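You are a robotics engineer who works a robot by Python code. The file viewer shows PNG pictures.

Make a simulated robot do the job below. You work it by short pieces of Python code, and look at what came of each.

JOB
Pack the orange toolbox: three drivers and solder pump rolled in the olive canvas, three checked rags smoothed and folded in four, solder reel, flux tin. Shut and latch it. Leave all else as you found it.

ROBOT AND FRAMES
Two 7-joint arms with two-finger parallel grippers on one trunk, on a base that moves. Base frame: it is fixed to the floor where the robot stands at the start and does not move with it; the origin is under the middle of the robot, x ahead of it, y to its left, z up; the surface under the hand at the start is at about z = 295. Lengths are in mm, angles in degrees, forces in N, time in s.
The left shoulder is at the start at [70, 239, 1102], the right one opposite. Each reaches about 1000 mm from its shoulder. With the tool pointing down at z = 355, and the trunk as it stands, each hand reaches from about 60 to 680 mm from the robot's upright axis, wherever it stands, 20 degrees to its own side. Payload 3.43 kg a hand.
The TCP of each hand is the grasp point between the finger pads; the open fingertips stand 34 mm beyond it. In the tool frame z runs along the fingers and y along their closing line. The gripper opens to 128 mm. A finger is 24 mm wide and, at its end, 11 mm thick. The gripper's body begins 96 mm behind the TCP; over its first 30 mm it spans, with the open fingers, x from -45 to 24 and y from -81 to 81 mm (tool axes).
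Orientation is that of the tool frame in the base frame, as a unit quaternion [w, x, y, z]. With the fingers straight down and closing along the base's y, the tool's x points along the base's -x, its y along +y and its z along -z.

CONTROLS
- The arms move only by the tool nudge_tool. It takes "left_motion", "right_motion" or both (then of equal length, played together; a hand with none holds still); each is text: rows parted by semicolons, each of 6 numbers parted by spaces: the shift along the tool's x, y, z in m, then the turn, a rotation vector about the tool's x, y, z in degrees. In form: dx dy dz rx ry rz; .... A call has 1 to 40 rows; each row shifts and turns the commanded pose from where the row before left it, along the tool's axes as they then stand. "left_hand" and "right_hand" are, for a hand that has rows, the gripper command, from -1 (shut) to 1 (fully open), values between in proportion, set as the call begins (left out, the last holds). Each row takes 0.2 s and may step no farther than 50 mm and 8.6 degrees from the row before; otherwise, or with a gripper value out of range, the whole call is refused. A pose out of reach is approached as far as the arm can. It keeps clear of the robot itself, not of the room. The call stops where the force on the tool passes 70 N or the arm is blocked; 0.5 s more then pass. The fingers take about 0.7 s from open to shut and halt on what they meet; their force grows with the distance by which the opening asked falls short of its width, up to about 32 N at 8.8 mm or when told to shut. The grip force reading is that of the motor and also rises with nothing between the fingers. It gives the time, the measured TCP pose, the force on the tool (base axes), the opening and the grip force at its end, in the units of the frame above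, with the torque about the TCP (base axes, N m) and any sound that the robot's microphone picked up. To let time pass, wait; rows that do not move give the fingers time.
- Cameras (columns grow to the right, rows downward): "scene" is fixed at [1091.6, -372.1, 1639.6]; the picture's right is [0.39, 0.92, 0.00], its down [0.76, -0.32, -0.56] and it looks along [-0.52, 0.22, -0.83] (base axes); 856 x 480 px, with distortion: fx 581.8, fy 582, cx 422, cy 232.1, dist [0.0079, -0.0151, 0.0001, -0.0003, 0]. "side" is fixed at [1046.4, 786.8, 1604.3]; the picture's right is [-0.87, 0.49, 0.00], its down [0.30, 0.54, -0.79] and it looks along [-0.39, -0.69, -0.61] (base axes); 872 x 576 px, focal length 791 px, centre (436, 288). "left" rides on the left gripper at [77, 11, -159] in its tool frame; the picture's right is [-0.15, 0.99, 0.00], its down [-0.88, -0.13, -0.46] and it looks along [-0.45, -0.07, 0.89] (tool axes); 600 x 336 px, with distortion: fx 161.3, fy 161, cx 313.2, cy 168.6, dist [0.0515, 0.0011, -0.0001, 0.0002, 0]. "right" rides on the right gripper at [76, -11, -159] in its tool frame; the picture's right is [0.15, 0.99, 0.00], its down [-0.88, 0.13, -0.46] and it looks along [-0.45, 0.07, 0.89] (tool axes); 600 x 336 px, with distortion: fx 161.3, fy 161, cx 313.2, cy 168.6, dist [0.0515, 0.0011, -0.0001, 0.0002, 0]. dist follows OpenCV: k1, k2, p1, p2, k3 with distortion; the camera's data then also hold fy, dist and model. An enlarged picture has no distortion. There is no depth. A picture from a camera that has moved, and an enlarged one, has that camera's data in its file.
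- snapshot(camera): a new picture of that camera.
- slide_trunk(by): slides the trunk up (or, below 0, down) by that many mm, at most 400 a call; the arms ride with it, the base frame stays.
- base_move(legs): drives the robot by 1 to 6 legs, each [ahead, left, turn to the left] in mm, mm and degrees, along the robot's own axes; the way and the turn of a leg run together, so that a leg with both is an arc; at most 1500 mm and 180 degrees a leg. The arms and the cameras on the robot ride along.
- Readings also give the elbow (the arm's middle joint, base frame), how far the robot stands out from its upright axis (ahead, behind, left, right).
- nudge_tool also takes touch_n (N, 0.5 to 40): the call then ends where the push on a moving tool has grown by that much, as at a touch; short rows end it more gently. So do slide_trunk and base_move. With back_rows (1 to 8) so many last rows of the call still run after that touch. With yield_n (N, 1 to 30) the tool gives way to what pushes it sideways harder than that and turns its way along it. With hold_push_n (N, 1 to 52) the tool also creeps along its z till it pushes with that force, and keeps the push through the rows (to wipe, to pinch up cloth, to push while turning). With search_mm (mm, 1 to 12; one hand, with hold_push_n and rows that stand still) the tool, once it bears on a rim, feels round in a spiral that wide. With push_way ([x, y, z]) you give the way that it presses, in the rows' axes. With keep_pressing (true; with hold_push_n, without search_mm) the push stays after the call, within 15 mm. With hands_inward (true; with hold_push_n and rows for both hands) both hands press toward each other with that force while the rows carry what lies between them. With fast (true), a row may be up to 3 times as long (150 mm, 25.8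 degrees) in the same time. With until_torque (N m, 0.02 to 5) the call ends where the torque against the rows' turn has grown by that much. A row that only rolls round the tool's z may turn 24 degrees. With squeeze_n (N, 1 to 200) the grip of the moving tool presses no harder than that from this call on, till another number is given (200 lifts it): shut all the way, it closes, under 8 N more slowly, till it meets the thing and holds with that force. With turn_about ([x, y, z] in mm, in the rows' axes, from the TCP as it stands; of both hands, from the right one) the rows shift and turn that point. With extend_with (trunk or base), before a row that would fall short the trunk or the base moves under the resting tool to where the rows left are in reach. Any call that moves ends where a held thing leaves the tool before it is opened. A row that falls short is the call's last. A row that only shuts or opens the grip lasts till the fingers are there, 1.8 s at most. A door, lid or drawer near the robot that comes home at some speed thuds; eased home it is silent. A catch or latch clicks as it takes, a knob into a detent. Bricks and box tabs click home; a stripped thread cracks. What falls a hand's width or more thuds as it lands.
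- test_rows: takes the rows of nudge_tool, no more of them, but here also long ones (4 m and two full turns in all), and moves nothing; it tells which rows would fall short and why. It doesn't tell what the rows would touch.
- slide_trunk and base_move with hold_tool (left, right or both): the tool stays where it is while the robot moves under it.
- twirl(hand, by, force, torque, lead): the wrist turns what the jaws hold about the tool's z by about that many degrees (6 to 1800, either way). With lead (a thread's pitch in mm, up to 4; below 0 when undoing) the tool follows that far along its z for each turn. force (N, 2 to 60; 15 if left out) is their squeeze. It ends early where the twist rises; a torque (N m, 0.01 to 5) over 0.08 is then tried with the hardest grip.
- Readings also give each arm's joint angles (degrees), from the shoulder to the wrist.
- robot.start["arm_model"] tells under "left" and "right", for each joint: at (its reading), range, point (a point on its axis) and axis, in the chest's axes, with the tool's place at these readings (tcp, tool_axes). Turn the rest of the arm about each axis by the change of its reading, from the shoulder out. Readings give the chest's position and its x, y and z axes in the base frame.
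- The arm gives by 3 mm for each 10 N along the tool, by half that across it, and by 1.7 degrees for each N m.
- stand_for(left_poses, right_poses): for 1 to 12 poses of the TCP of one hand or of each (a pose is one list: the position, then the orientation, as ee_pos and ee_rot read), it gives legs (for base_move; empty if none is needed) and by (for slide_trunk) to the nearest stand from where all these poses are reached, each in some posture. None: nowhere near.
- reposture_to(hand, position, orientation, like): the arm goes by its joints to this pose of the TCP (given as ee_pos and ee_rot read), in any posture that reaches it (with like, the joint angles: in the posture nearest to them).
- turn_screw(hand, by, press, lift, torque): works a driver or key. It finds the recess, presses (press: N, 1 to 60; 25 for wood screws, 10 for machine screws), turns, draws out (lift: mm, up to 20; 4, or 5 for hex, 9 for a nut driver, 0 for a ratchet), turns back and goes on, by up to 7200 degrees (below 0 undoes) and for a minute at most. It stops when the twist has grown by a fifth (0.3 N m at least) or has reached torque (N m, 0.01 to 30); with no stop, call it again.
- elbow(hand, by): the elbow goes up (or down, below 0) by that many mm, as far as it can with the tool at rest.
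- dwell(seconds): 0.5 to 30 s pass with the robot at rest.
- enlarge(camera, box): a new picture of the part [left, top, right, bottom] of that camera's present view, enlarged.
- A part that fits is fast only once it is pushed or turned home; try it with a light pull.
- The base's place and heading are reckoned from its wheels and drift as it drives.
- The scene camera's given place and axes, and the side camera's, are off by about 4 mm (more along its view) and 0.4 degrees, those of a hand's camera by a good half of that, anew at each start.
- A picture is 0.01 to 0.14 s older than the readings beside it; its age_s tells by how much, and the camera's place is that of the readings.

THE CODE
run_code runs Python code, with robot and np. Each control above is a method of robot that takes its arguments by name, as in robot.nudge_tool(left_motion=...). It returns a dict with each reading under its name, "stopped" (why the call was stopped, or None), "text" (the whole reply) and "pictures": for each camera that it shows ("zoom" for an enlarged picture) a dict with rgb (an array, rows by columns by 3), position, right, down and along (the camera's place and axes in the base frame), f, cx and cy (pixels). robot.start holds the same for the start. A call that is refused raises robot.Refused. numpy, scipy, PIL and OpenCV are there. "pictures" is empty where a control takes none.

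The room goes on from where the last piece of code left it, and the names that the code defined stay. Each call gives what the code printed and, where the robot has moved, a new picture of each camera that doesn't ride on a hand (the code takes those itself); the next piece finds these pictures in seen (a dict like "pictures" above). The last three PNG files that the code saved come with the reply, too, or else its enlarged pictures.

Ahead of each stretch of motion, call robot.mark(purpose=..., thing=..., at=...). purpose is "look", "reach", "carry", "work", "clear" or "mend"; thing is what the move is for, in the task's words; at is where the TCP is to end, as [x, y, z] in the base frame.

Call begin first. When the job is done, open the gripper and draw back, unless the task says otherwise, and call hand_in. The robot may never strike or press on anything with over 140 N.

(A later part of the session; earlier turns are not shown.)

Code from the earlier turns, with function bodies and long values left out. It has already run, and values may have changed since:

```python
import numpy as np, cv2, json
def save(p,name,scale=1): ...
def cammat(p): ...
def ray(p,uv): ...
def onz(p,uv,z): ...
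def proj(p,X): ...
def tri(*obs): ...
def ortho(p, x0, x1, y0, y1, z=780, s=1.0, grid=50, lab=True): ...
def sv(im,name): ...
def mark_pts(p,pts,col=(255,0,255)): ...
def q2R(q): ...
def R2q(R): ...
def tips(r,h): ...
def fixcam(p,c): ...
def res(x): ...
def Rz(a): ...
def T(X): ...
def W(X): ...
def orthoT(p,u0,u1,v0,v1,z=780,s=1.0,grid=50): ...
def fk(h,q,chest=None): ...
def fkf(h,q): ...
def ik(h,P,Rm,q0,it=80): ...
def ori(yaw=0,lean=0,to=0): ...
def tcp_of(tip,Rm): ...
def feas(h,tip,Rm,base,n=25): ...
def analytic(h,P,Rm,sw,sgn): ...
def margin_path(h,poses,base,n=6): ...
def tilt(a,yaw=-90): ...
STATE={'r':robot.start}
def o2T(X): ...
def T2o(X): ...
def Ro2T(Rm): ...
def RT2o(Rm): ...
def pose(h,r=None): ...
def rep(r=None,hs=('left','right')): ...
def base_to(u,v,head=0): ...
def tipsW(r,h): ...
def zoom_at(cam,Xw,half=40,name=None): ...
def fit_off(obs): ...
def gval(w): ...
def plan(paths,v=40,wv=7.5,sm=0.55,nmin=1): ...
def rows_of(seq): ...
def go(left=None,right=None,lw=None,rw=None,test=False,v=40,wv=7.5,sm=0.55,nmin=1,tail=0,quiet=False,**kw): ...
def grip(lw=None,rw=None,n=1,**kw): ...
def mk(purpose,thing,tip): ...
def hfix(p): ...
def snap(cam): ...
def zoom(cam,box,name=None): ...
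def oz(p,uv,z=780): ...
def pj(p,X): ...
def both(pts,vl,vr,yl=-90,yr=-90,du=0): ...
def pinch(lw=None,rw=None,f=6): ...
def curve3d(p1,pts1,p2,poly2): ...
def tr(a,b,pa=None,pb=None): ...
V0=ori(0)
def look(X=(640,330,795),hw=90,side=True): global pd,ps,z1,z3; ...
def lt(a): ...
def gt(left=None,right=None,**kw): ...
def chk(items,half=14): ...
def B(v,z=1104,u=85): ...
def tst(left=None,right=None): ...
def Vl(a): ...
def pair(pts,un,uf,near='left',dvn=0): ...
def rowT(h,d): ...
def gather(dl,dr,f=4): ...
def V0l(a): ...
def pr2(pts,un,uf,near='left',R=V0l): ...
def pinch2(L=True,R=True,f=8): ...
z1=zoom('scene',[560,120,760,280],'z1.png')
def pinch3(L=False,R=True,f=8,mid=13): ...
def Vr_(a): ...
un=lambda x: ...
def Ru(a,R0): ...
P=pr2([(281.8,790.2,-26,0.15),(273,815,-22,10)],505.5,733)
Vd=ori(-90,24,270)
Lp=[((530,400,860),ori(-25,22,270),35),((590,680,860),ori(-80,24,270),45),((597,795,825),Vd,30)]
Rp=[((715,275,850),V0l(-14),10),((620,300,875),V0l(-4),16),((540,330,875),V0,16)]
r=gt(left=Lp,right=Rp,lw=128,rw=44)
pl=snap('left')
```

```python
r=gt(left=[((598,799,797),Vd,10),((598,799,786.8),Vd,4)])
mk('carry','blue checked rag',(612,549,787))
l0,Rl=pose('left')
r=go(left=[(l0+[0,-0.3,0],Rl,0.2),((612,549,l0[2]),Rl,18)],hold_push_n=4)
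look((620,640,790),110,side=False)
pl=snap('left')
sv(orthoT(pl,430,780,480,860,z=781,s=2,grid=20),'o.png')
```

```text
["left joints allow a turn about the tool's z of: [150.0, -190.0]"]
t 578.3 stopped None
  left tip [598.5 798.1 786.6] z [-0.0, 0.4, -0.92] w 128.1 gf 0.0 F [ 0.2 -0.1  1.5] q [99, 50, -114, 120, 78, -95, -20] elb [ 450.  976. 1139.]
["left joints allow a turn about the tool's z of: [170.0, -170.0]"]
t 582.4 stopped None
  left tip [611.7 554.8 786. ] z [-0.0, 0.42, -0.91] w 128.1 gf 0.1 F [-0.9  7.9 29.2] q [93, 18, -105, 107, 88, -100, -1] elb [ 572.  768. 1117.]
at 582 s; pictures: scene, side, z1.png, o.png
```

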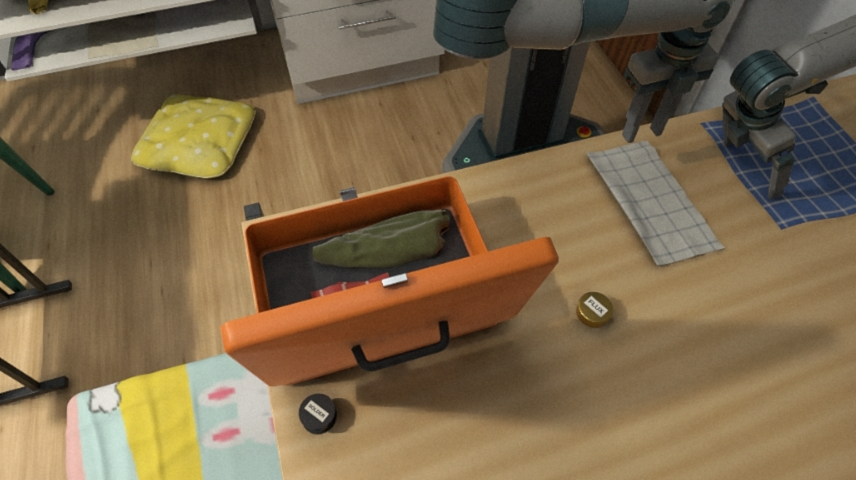

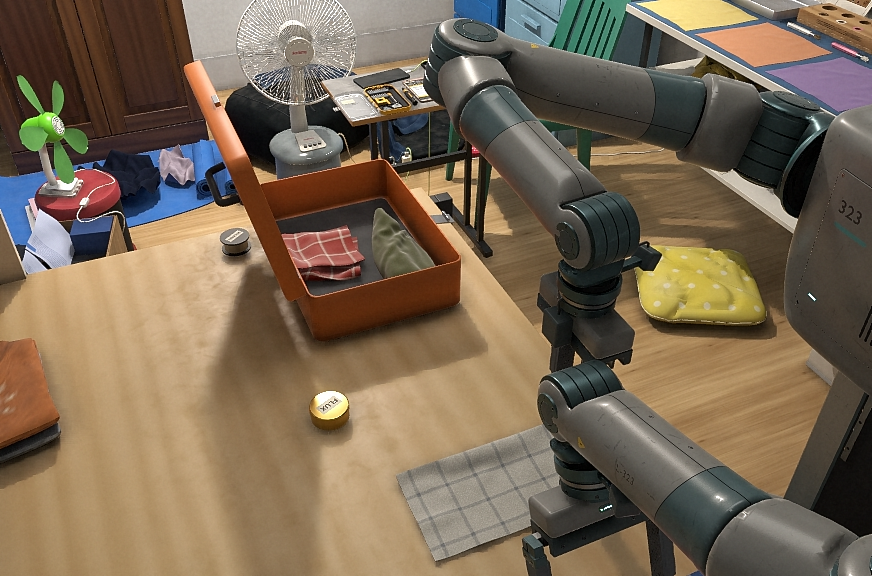

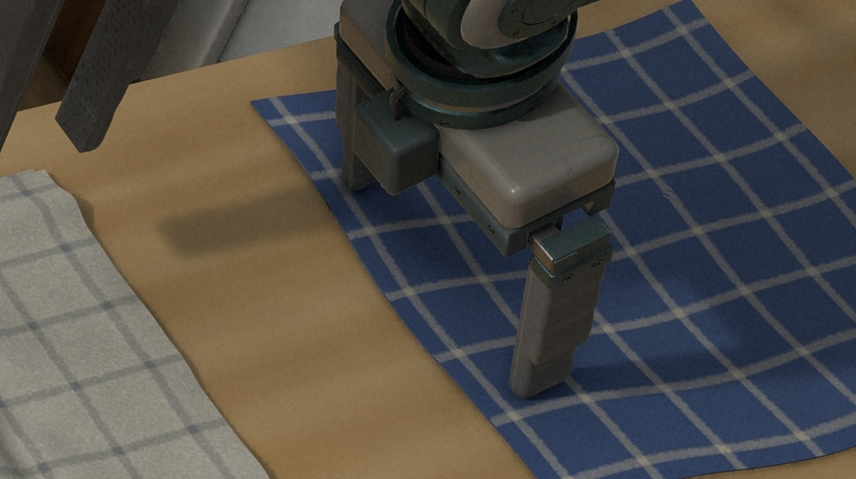

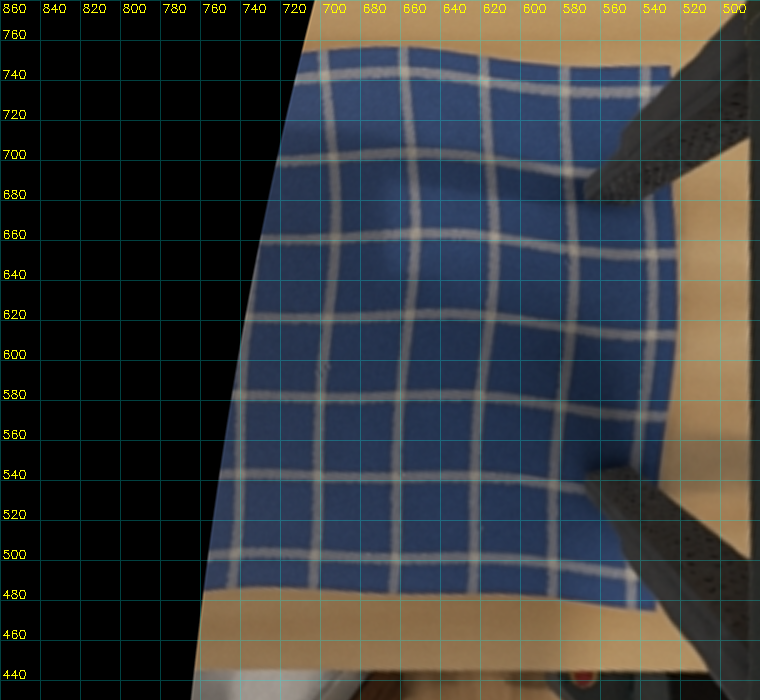

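```python
mk('reach','blue checked rag, middle line',(620,664,781))
l0,Rl=pose('left')
Lp=[(l0+[0,-3,25],Rl,12),((700,630,845),ori(-45,10,270),22),((739,662,840),V0,16),((739,662,825),V0,5)]
Rp=[((538,340,875),V0,8),((510,440,870),V0,22),((502,600,850),V0,35),((502,666,825),V0,20)]
r=gt(left=Lp,right=Rp,lw=44,rw=44)
pl=snap('left');pr=snap('right')
a=orthoT(pl,640,790,500,830,z=781,s=2.5,grid=20);b=orthoT(pr,450,600,500,830,z=781,s=2.5,grid=20);sv(np.vstack([a,b]),'o.png')
```

```text
["left joints allow a turn about the tool's z of: [220.0, -120.0]", "right joints allow a turn about the tool's z of: [230.0, -90.0]"]
t 586.7 stopped None
  left tip [738.4 662.  813.3] z [-0.0, -0.02, -1.0] w 43.7 gf 0.2 F [-1.9 -2.7 -0.2] q [91, 39, -95, 93, 91, -85, 53] elb [ 507.  913. 1113.]
  right tip [501.6 666.6 823.2] z [-0.0, -0.0, -1.0] w 44.3 gf 0.1 F [-1.3  1.3 -0.4] q [98, -16, -99, 91, -82, 78, -75] elb [ 556.  338. 1160.]
at 587 s; pictures: scene, side, o.png
```

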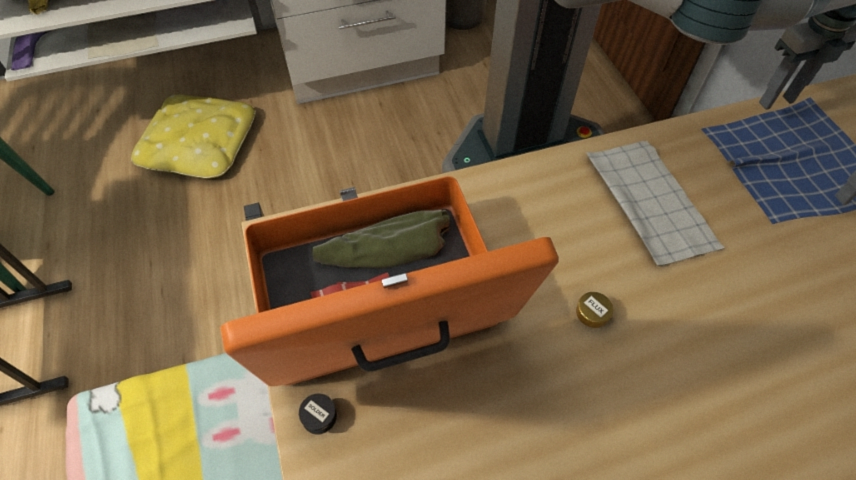

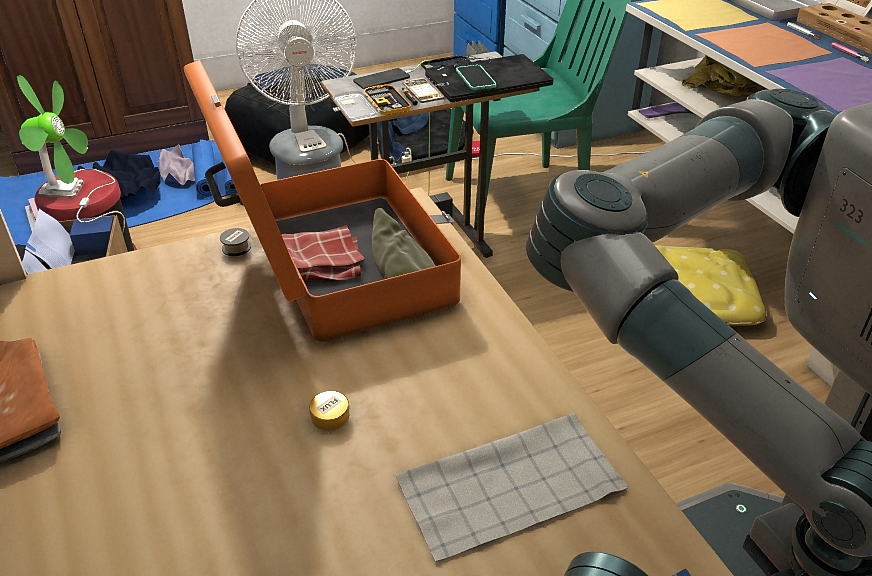

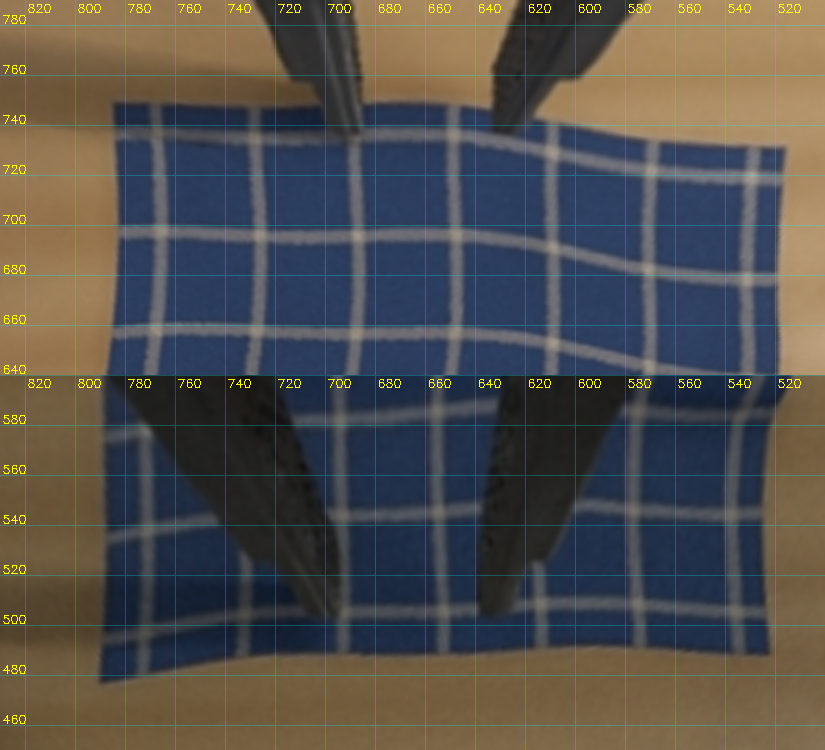

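```python
Lp=[((731,651,797),V0,10),((731,651,782.3),V0,6)]
Rp=[((506,656.5,797),V0,12),((506,656.5,782.3),V0,6)]
r=gt(left=Lp,right=Rp,lw=44,rw=44)
r=pinch3(L=True,R=True,f=8,mid=13)
look((620,640,790),110,side=False)
```

```text
["left joints allow a turn about the tool's z of: [220.0, -110.0]", "right joints allow a turn about the tool's z of: [250.0, -90.0]"]
t 588.4 stopped None
  left tip [731.2 650.9 782.7] z [0.0, -0.0, -1.0] w 43.7 gf 0.1 F [-1.2 -2.9 -0.3] q [89, 38, -96, 94, 88, -83, 56] elb [ 510.  907. 1097.]
  right tip [506.3 657.  782.7] z [0.01, 0.0, -1.0] w 44.3 gf 0.1 F [-0.9  1.5 -0.3] q [95, -15, -103, 92, -86, 76, -73] elb [ 560.  332. 1136.]
t 589.1 stopped None
  left tip [731.  650.6 781.4] z [0.01, -0.0, -1.0] w 43.7 gf 0.1 F [-1.  -1.6 10.9] q [88, 38, -96, 94, 88, -83, 56] elb [ 510.  907. 1095.]
  right tip [506.2 656.8 781.5] z [0.01, 0.0, -1.0] w 44.3 gf 0.0 F [-0.6  1.  10.9] q [95, -15, -103, 92, -86, 76, -74] elb [ 560.  332. 1135.]
["left joints allow a turn about the tool's z of: [220.0, -110.0]", "right joints allow a turn about the tool's z of: [250.0, -90.0]"]
t 590.5 stopped None
  left tip [731.1 649.9 781.5] z [0.01, -0.0, -1.0] w 11.8 gf 1.7 F [-1.6 -1.8  7.2] q [88, 38, -96, 94, 88, -83, 56] elb [ 510.  907. 1095.]
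  right tip [506.2 656.9 781.5] z [0.0, 0.0, -1.0] w 12.4 gf 1.9 F [-0.7  1.5  8.7] q [95, -15, -103, 91, -86, 76, -74] elb [ 560.  333. 1134.]
["left joints allow a turn about the tool's z of: [220.0, -110.0]", "right joints allow a turn about the tool's z of: [250.0, -90.0]"]
t 596.3 stopped None
  left tip [731.  650.4 781.6] z [0.01, 0.0, -1.0] w 2.7 gf 6.6 F [-0.6 -2.7  2.5] q [89, 38, -96, 94, 88, -83, 56] elb [ 511.  907. 1096.]
  right tip [506.2 657.  781.7] z [0.0, -0.0, -1.0] w 2.9 gf 3.1 F [-0.4  1.2  1.3] q [95, -15, -103, 92, -86, 76, -74] elb [ 560.  333. 1135.]
at 596 s; pictures: scene, side, z1.png
```

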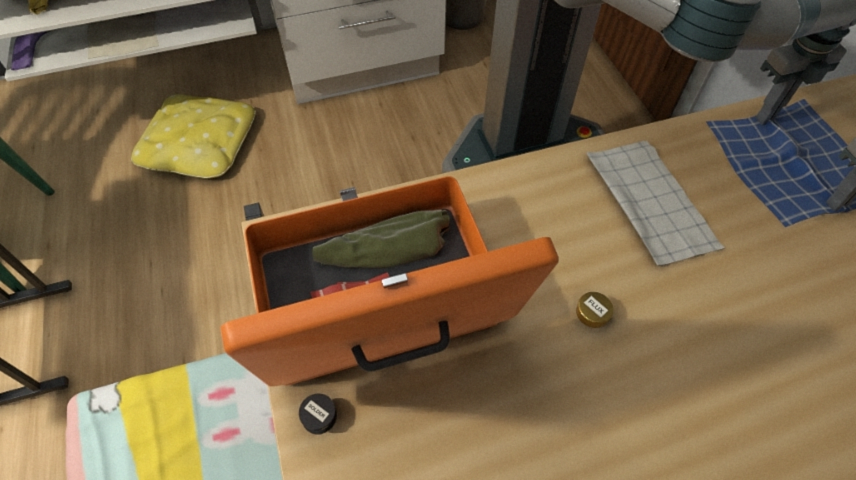

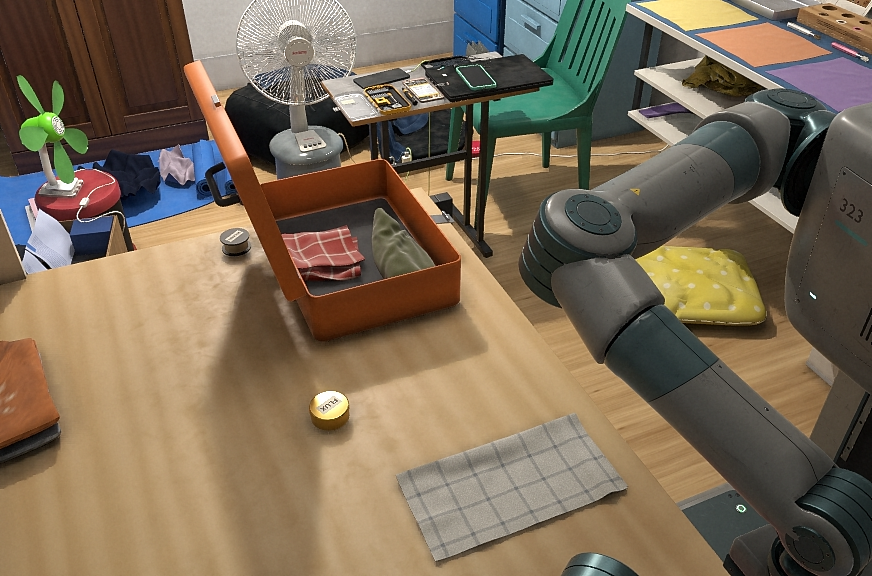

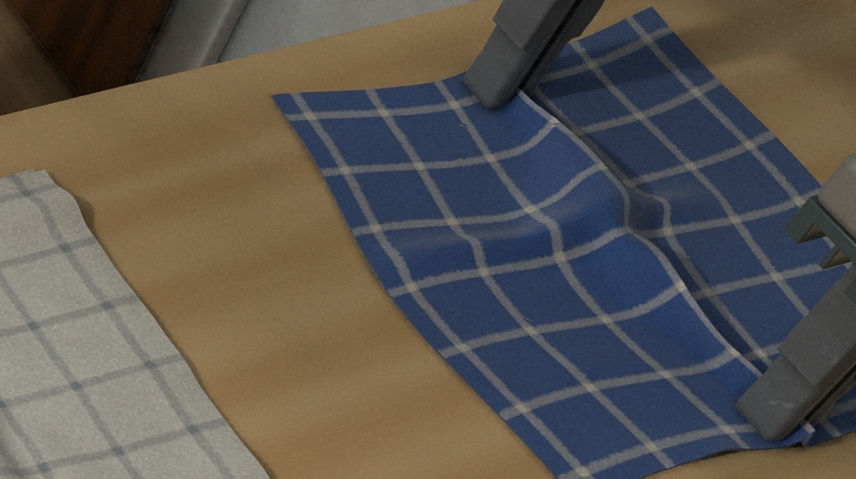

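```python
mk('work','blue checked rag, first fold',(617,468,790))
Lp=[((733,650,830),V0,12),((735,630,917),V0,20)]
Rp=[((503,654,830),V0,12),((499,630,917),V0,20)]
r=gt(left=Lp,right=Rp,tail=1)
look((620,600,850),135,side=False)
pl=snap('left');zl=zoom('left',[200,0,440,200],'zl.png')
```

```text
["left joints allow a turn about the tool's z of: [220.0, -120.0]", "right joints allow a turn about the tool's z of: [230.0, -100.0]"]
t 599.5 stopped None
  left tip [735.4 630.5 916. ] z [-0.01, -0.0, -1.0] w 2.7 gf 5.8 F [-2.1 -2.9 -0.9] q [100, 36, -92, 92, 98, -94, 56] elb [ 517.  889. 1163.]
  right tip [499.  628.7 916.3] z [0.0, -0.0, -1.0] w 2.9 gf 3.1 F [-0.5  1.6 -0.3] q [106, -10, -91, 97, -76, 84, -74] elb [ 557.  296. 1214.]
at 601 s; pictures: scene, side, z1.png, zl.png
```

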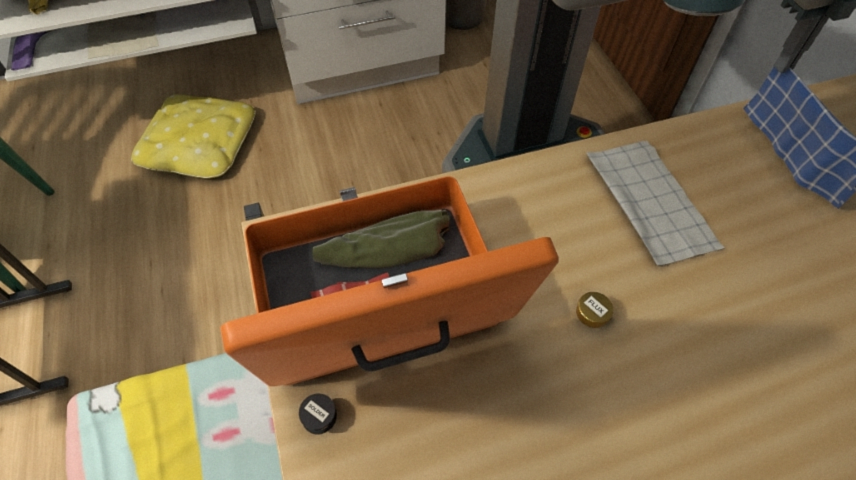

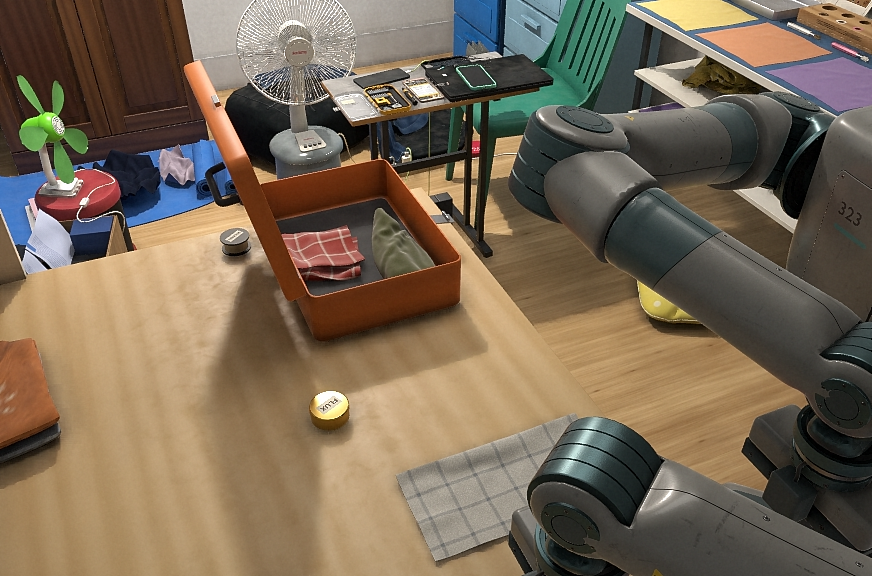

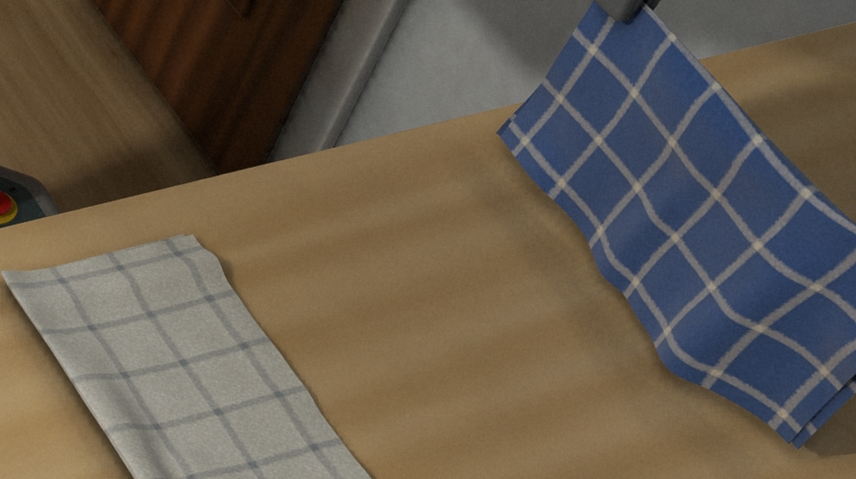

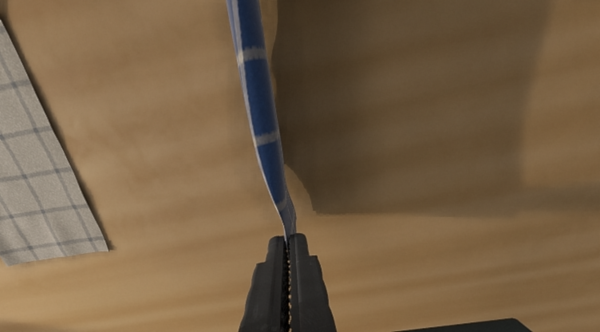

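```python
P=pr2([(603,897,-4,14),(538,843,-12,18),(488,805,-22,14),(465,790,-26,8)],498,736,near='right')
r=gt(**P)
P=pr2([(464.8,790.2,-26,0.15),(456,818,-22,10)],498,736,near='right')
r=gt(**P,lw=16,rw=16)
look((620,480,790),130,side=False)
sv(orthoT(z1,450,790,230,620,z=784,s=2.2,grid=20),'o.png')
```

```text
["left joints allow a turn about the tool's z of: [240.0, -100.0]", "right joints allow a turn about the tool's z of: [260.0, -170.0]"]
t 604.8 stopped None
  left tip [736.8 464.3 790. ] z [0.0, 0.44, -0.9] w 2.7 gf 5.6 F [-3.5 -2.9  1.3] q [91, 1, -104, 71, 87, -101, 70] elb [ 584.  641. 1108.]
  right tip [497.2 463.3 789.7] z [0.01, 0.44, -0.9] w 2.9 gf 3.3 F [0.2 2.8 0.1] q [86, 28, -100, 133, -108, 59, -71] elb [ 548.   13. 1076.]
["left joints allow a turn about the tool's z of: [240.0, -100.0]", "right joints allow a turn about the tool's z of: [250.0, -100.0]"]
t 609.9 stopped None
  left tip [735.7 458.2 818. ] z [-0.01, 0.38, -0.93] w 15.8 gf 0.1 F [-1.4 -3.3  0.6] q [94, 3, -102, 73, 90, -100, 69] elb [ 585.  656. 1127.]
  right tip [498.4 458.1 817.6] z [-0.0, 0.38, -0.93] w 16.0 gf 0.0 F [-1.8  2.1 -0.4] q [92, 26, -99, 132, -101, 62, -72] elb [ 556.   27. 1115.]
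at 610 s; pictures: scene, side, z1.png, o.png
```

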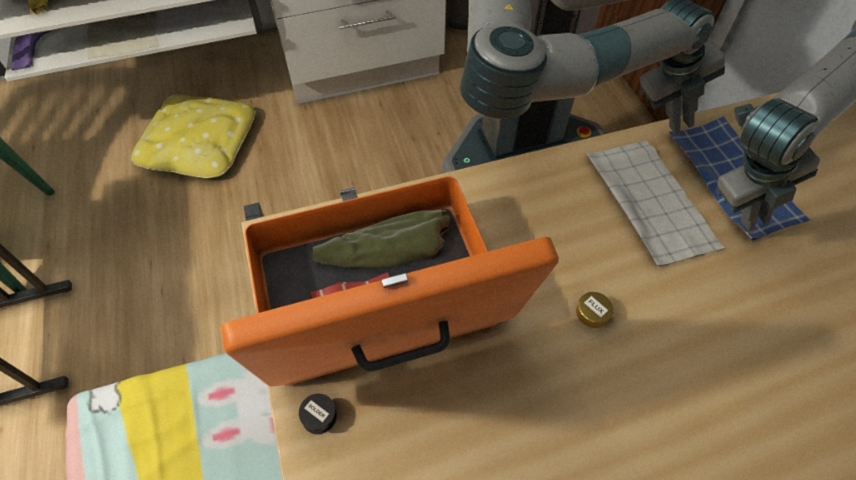

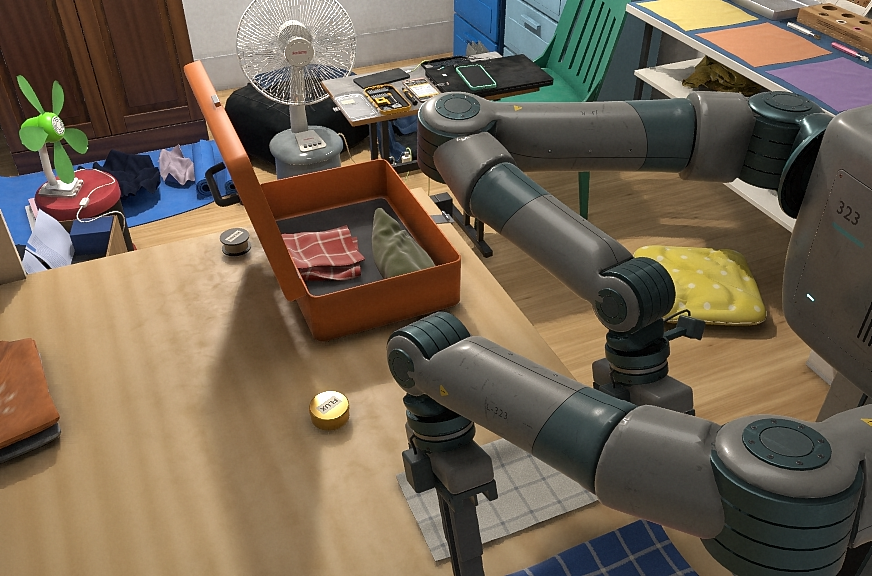

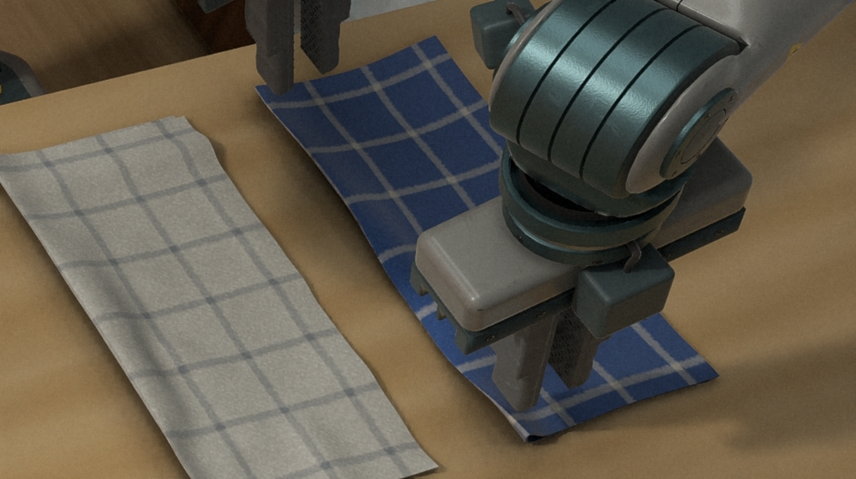

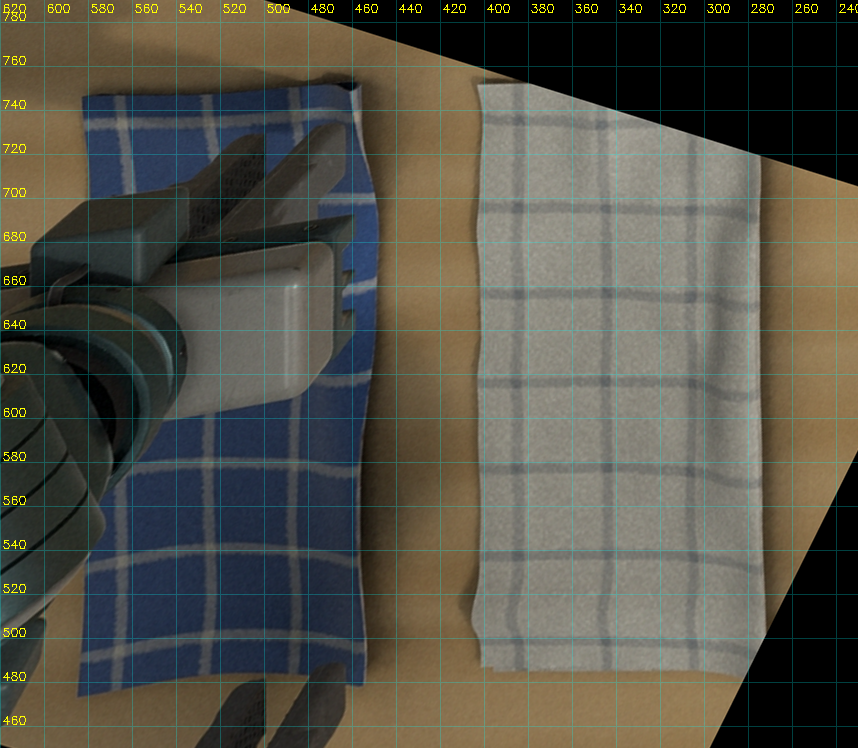

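```python
mk('mend','red checked rag, squaring up',(655,-180,803))
VL=ori(-90,10,90);VR=ori(-90,18,270)
Lp=[((730,480,850),ori(-10,-14,90),14),((660,590,865),ori(-65,4,90),22),((619,628,860),VL,16)]
Rp=[((505,420,850),V0l(-16),16),((590,200,900),V0l(-5),40),((665,66,905),V0,30)]
r=gt(left=Lp,right=Rp,lw=50,rw=28)
legs=base_to(85,180);print(legs)
r=robot.base_move(legs=legs);STATE['r']=r;print(r['stopped'],r['robot x, y, heading']);rep()
CK=chk([('scene','left'),('side','left'),('side','right')])
```

```text
["left joints allow a turn about the tool's z of: [150.0, -190.0]", "right joints allow a turn about the tool's z of: [310.0, -40.0]"]
t 614.0 stopped None
  left tip [619.5 628.2 859.4] z [0.01, -0.17, -0.99] w 49.8 gf 0.1 F [ 1.6 -1.   0.1] q [91, 50, -88, 118, 95, -83, -22] elb [ 456.  973. 1113.]
  right tip [664.1  66.3 905.9] z [0.0, 0.0, -1.0] w 27.9 gf 0.1 F [-0.5  2.2 -0.4] q [106, 58, -101, 105, -81, 90, -133] elb [ 405. -157. 1170.]
[[-1.4, -242.3, 0.05]]
None [110.6, 177.1, -6.0]
t 616.2 stopped None
  left tip [619.8 390.7 859.8] z [0.0, -0.17, -0.99] w 49.8 gf 0.1 F [ 0.8 -0.7  0.5] q [91, 50, -88, 118, 95, -83, -22] elb [ 455.  735. 1113.]
  right tip [ 666.4 -171.3  905.9] z [0.0, 0.0, -1.0] w 27.9 gf 0.0 F [-1.1  1.9 -0.6] q [106, 58, -101, 105, -81, 90, -133] elb [ 408. -395. 1170.]
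scene left [[228.0, 100.0], [176.0, 32.0], [395.0, 76.0], [343.0, 9.0], [468.0, 417.0], [522.0, 489.0], [638.0, 391.0], [693.0, 462.0]]
side left [[669.0, 45.0], [798.0, -1.0], [827.0, 316.0], [957.0, 268.0], [74.0, 259.0], [-61.0, 307.0], [225.0, 538.0], [89.0, 588.0]]
side right [[285.0, 247.0], [253.0, 194.0], [509.0, 198.0], [475.0, 146.0], [369.0, 384.0], [403.0, 439.0], [596.0, 333.0], [631.0, 388.0]]
at 616 s; pictures: scene, side, c1.png, c2.png, c3.png
```

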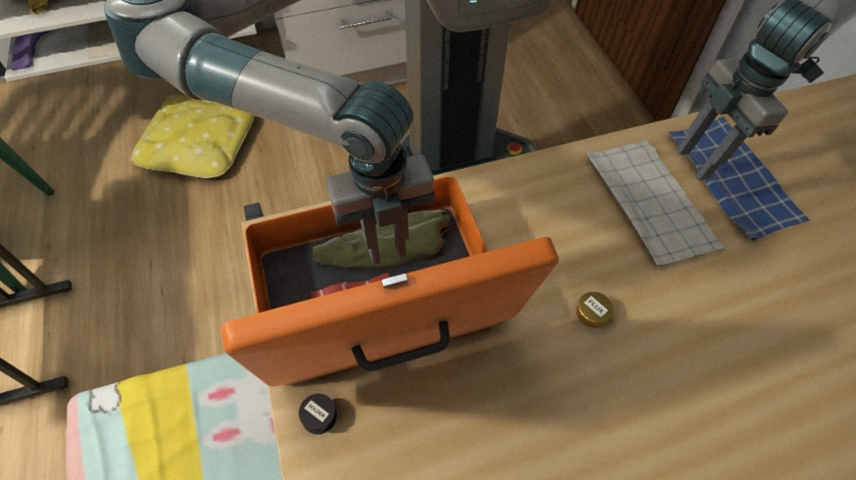

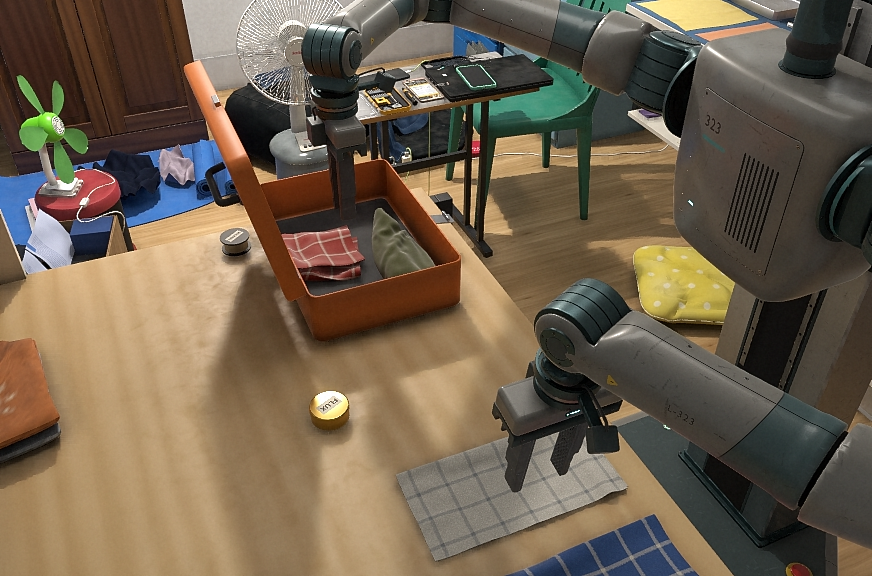

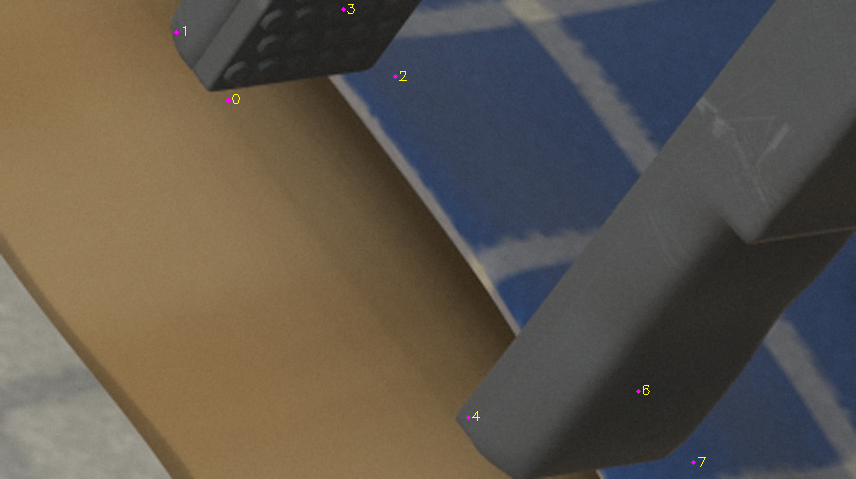

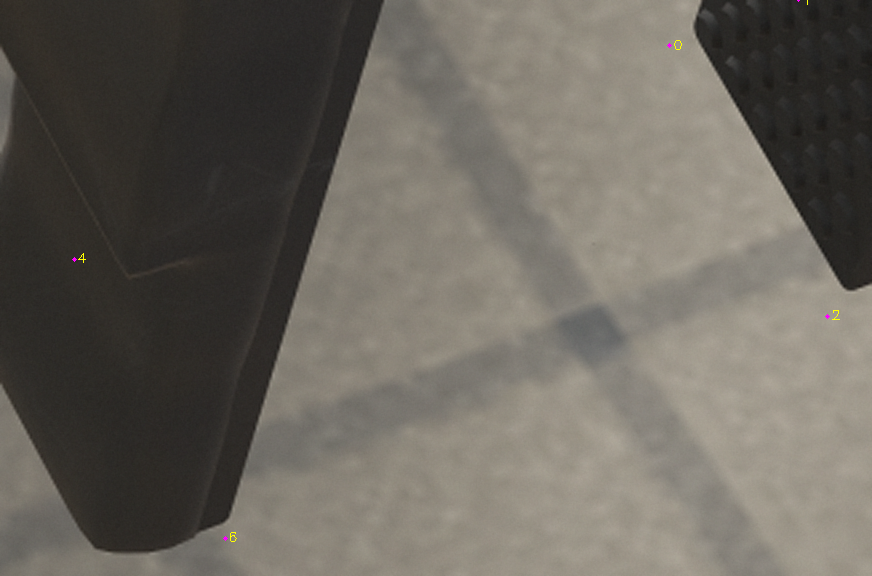

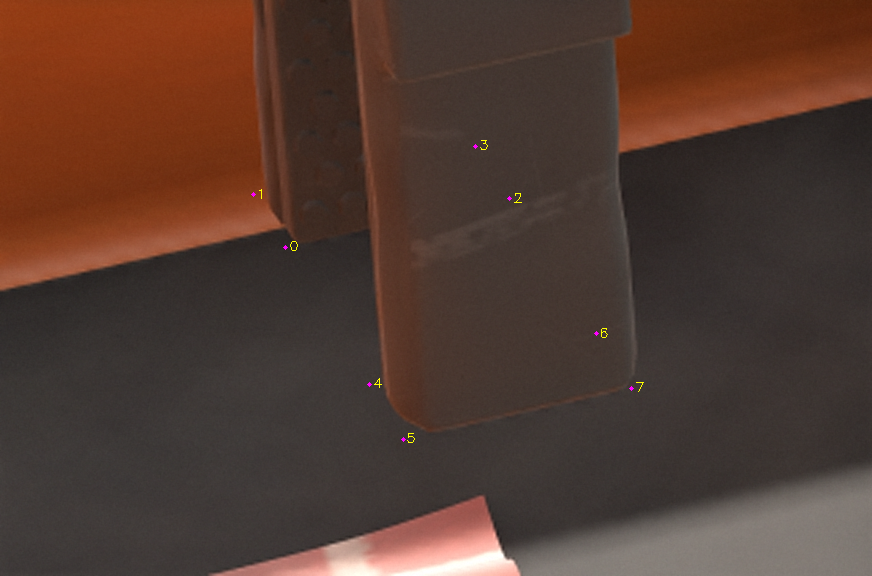

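```python
r=STATE['r'];tl=tips(r,'left');tr_=tips(r,'right')
fit_off([(CK[0],tl[0],(210,92)),(CK[0],tl[2],(372,68)),(CK[0],tl[4],(455,417)),(CK[1],tl[0],(694,28)),(CK[1],tl[2],(848,292)),(CK[1],tl[6],(230,520)),(CK[2],tr_[0],(297,243))])
rep()
pd=snap('side');z3=zoom('side',[275,215,385,290],'z3.png')
pr=snap('right');c=pj(pr,np.array([[690,-200,800]]))[0];print(c);zr=zoom('right',[c[0]-55,c[1]-40,c[0]+55,c[1]+35],'zr.png')
```

```text
[-4.12, -1.64, 0.36] [ 0.1 -0.1  0.8 -0.  -0.6 -1.2 -0.9 -0.1 -0.6  0.4  0.6 -0.1 -0.2 -0.4]
t 616.2 stopped None
  left tip [618.  389.5 859.8] z [0.0, -0.17, -0.99] w 49.8 gf 0.1 F [ 0.8 -0.7  0.5] q [91, 50, -88, 118, 95, -83, -22] elb [ 453.  734. 1113.]
  right tip [ 665.  -172.4  905.9] z [0.0, 0.0, -1.0] w 27.9 gf 0.0 F [-1.1  1.9 -0.6] q [106, 58, -101, 105, -81, 90, -133] elb [ 406. -396. 1170.]
[297.1 142.4]
at 616 s; pictures: z3.png, zr.png
```

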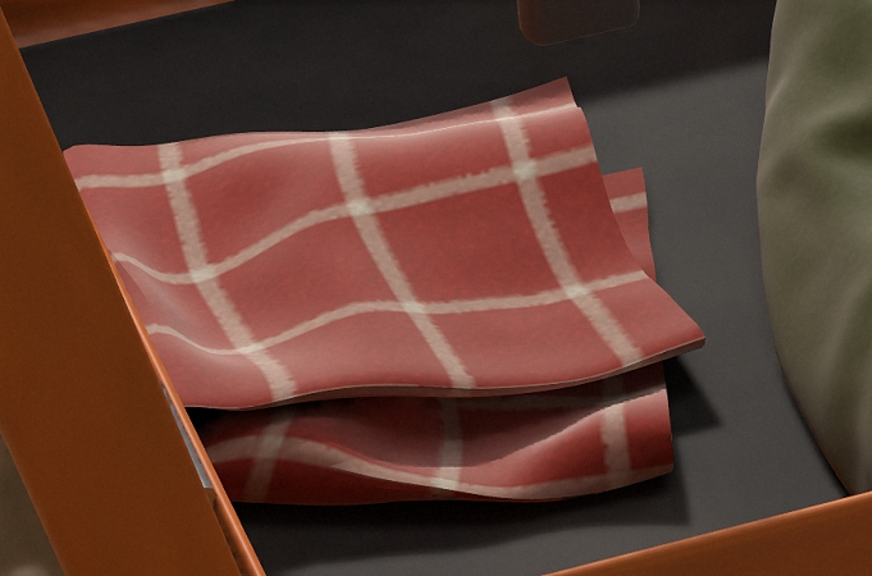

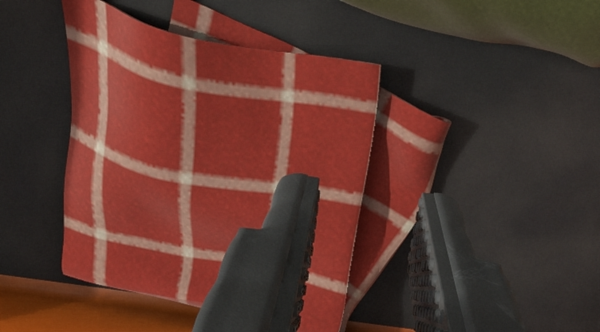

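```python
rep()
look((660,-170,800),200,side=True)
import inspect
```

```text
t 616.2 stopped None
  left tip [618.  389.5 859.8] z [0.0, -0.17, -0.99] w 49.8 gf 0.1 F [ 0.8 -0.7  0.5] q [91, 50, -88, 118, 95, -83, -22] elb [ 453.  734. 1113.]
  right tip [ 665.  -172.4  905.9] z [0.0, 0.0, -1.0] w 27.9 gf 0.0 F [-1.1  1.9 -0.6] q [106, 58, -101, 105, -81, 90, -133] elb [ 406. -396. 1170.]
at 616 s; pictures: z1.png, z3.png
```

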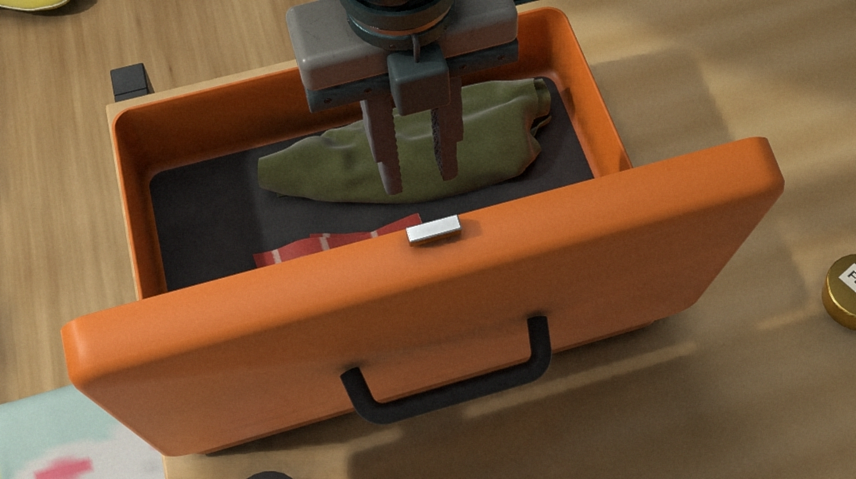

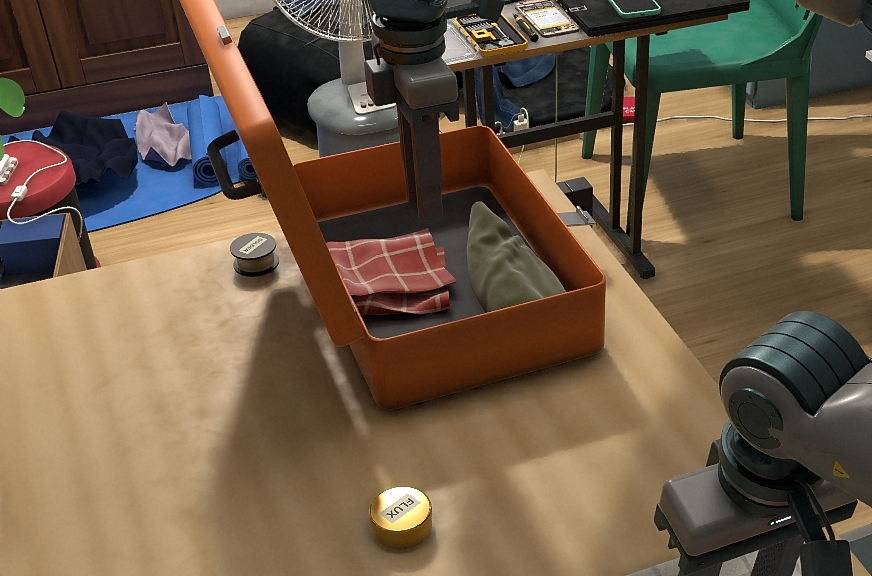

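```python
look((690,-200,800),90,side=True)
pr=snap('right')
zr=zoom('right',[190,0,440,140],'zr.png')
print(type(zr), zr.keys() if isinstance(zr,dict) else None)
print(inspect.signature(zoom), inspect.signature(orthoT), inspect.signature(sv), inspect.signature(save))
```

```text
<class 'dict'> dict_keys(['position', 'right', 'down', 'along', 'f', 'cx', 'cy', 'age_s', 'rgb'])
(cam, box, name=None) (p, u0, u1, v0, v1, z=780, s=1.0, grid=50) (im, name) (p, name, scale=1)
at 616 s; pictures: z1.png, z3.png, zr.png
```

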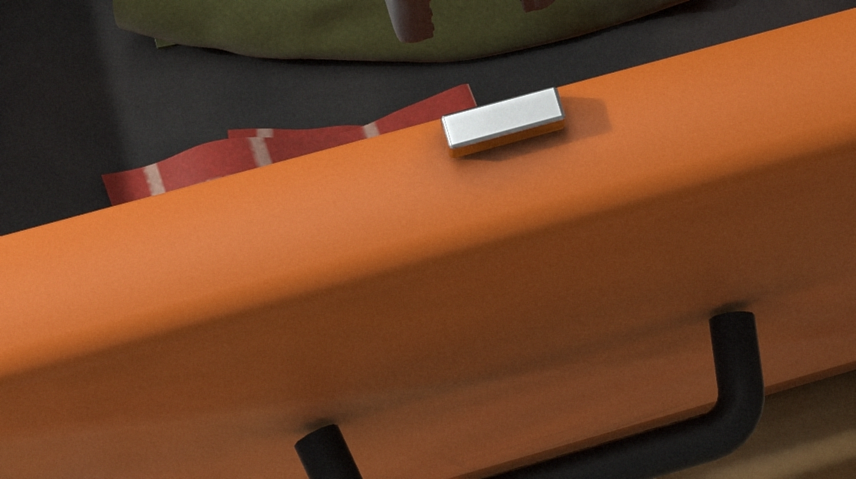

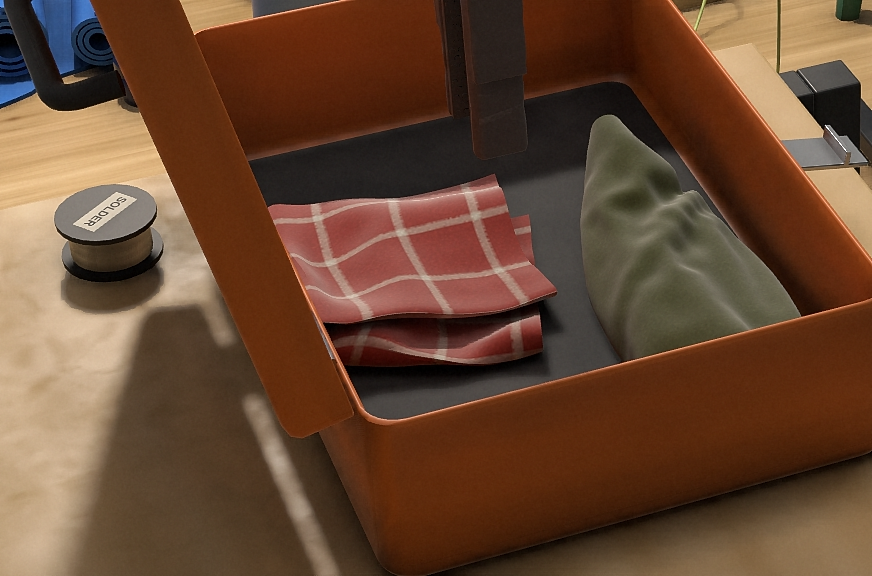

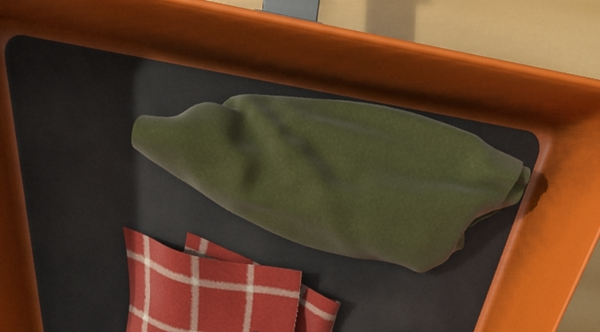

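```python
zr=zoom('right',[220,60,400,200],'zr.png')
look((690,-200,800),60,side=True)
im=orthoT(z3,600,790,-330,-100,z=802,s=3.0,grid=20); sv(im,'o1.png')
im=orthoT(zr,600,790,-330,-100,z=802,s=3.0,grid=20); sv(im,'o2.png')
save(zr,'zr.png')
```

```text
at 616 s; pictures: o1.png, o2.png, zr.png
```

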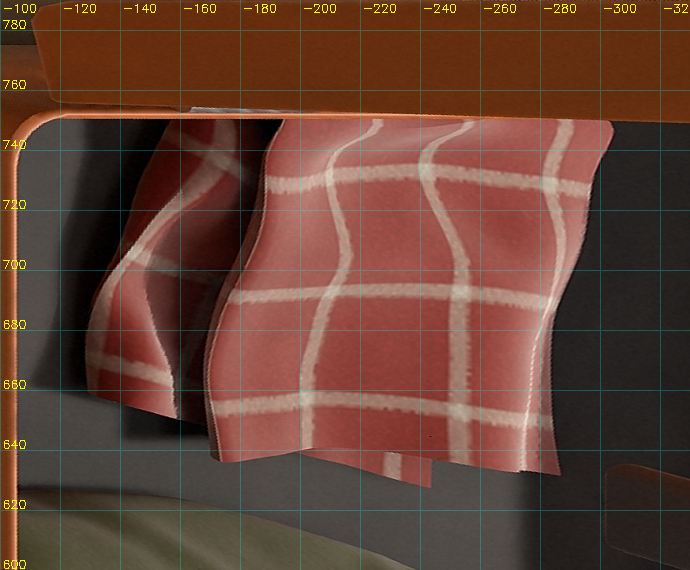

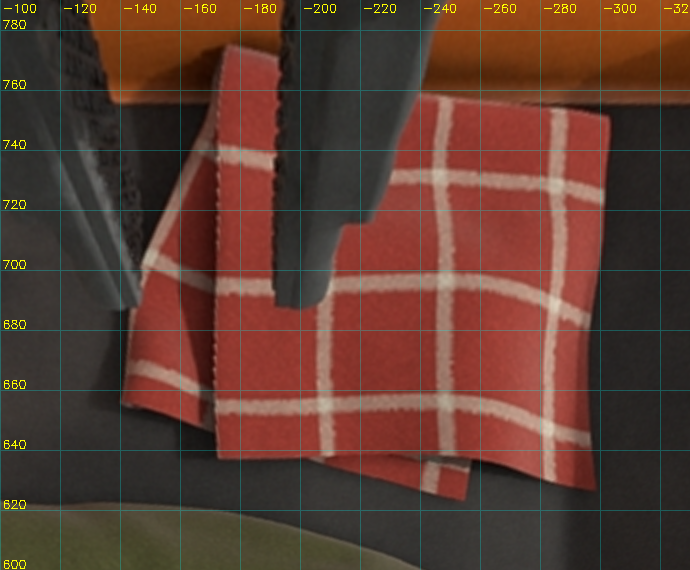

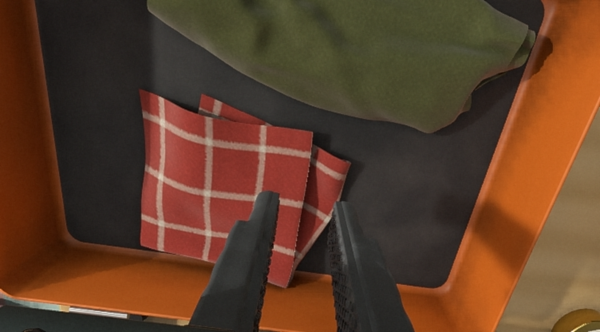

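```python
mk('mend','red checked rag',(684,-177,800))
gt(right=[((684,-177,830),V0,30),((684,-177,800.5),V0,10)],tail=1)
look((690,-190,800),50,side=True)
zr=zoom('right',[240,110,400,230],'zr.png')
```

```text
["right joints allow a turn about the tool's z of: [300.0, -30.0]"]
t 618.9 stopped None
  right tip [ 683.7 -177.4  801.4] z [0.0, 0.0, -1.0] w 27.9 gf 0.1 F [-0.7  1.7 -1. ] q [96, 56, -104, 102, -88, 81, -135] elb [ 422. -390. 1128.]
at 619 s; pictures: scene, side, z1.png, z3.png, zr.png
```

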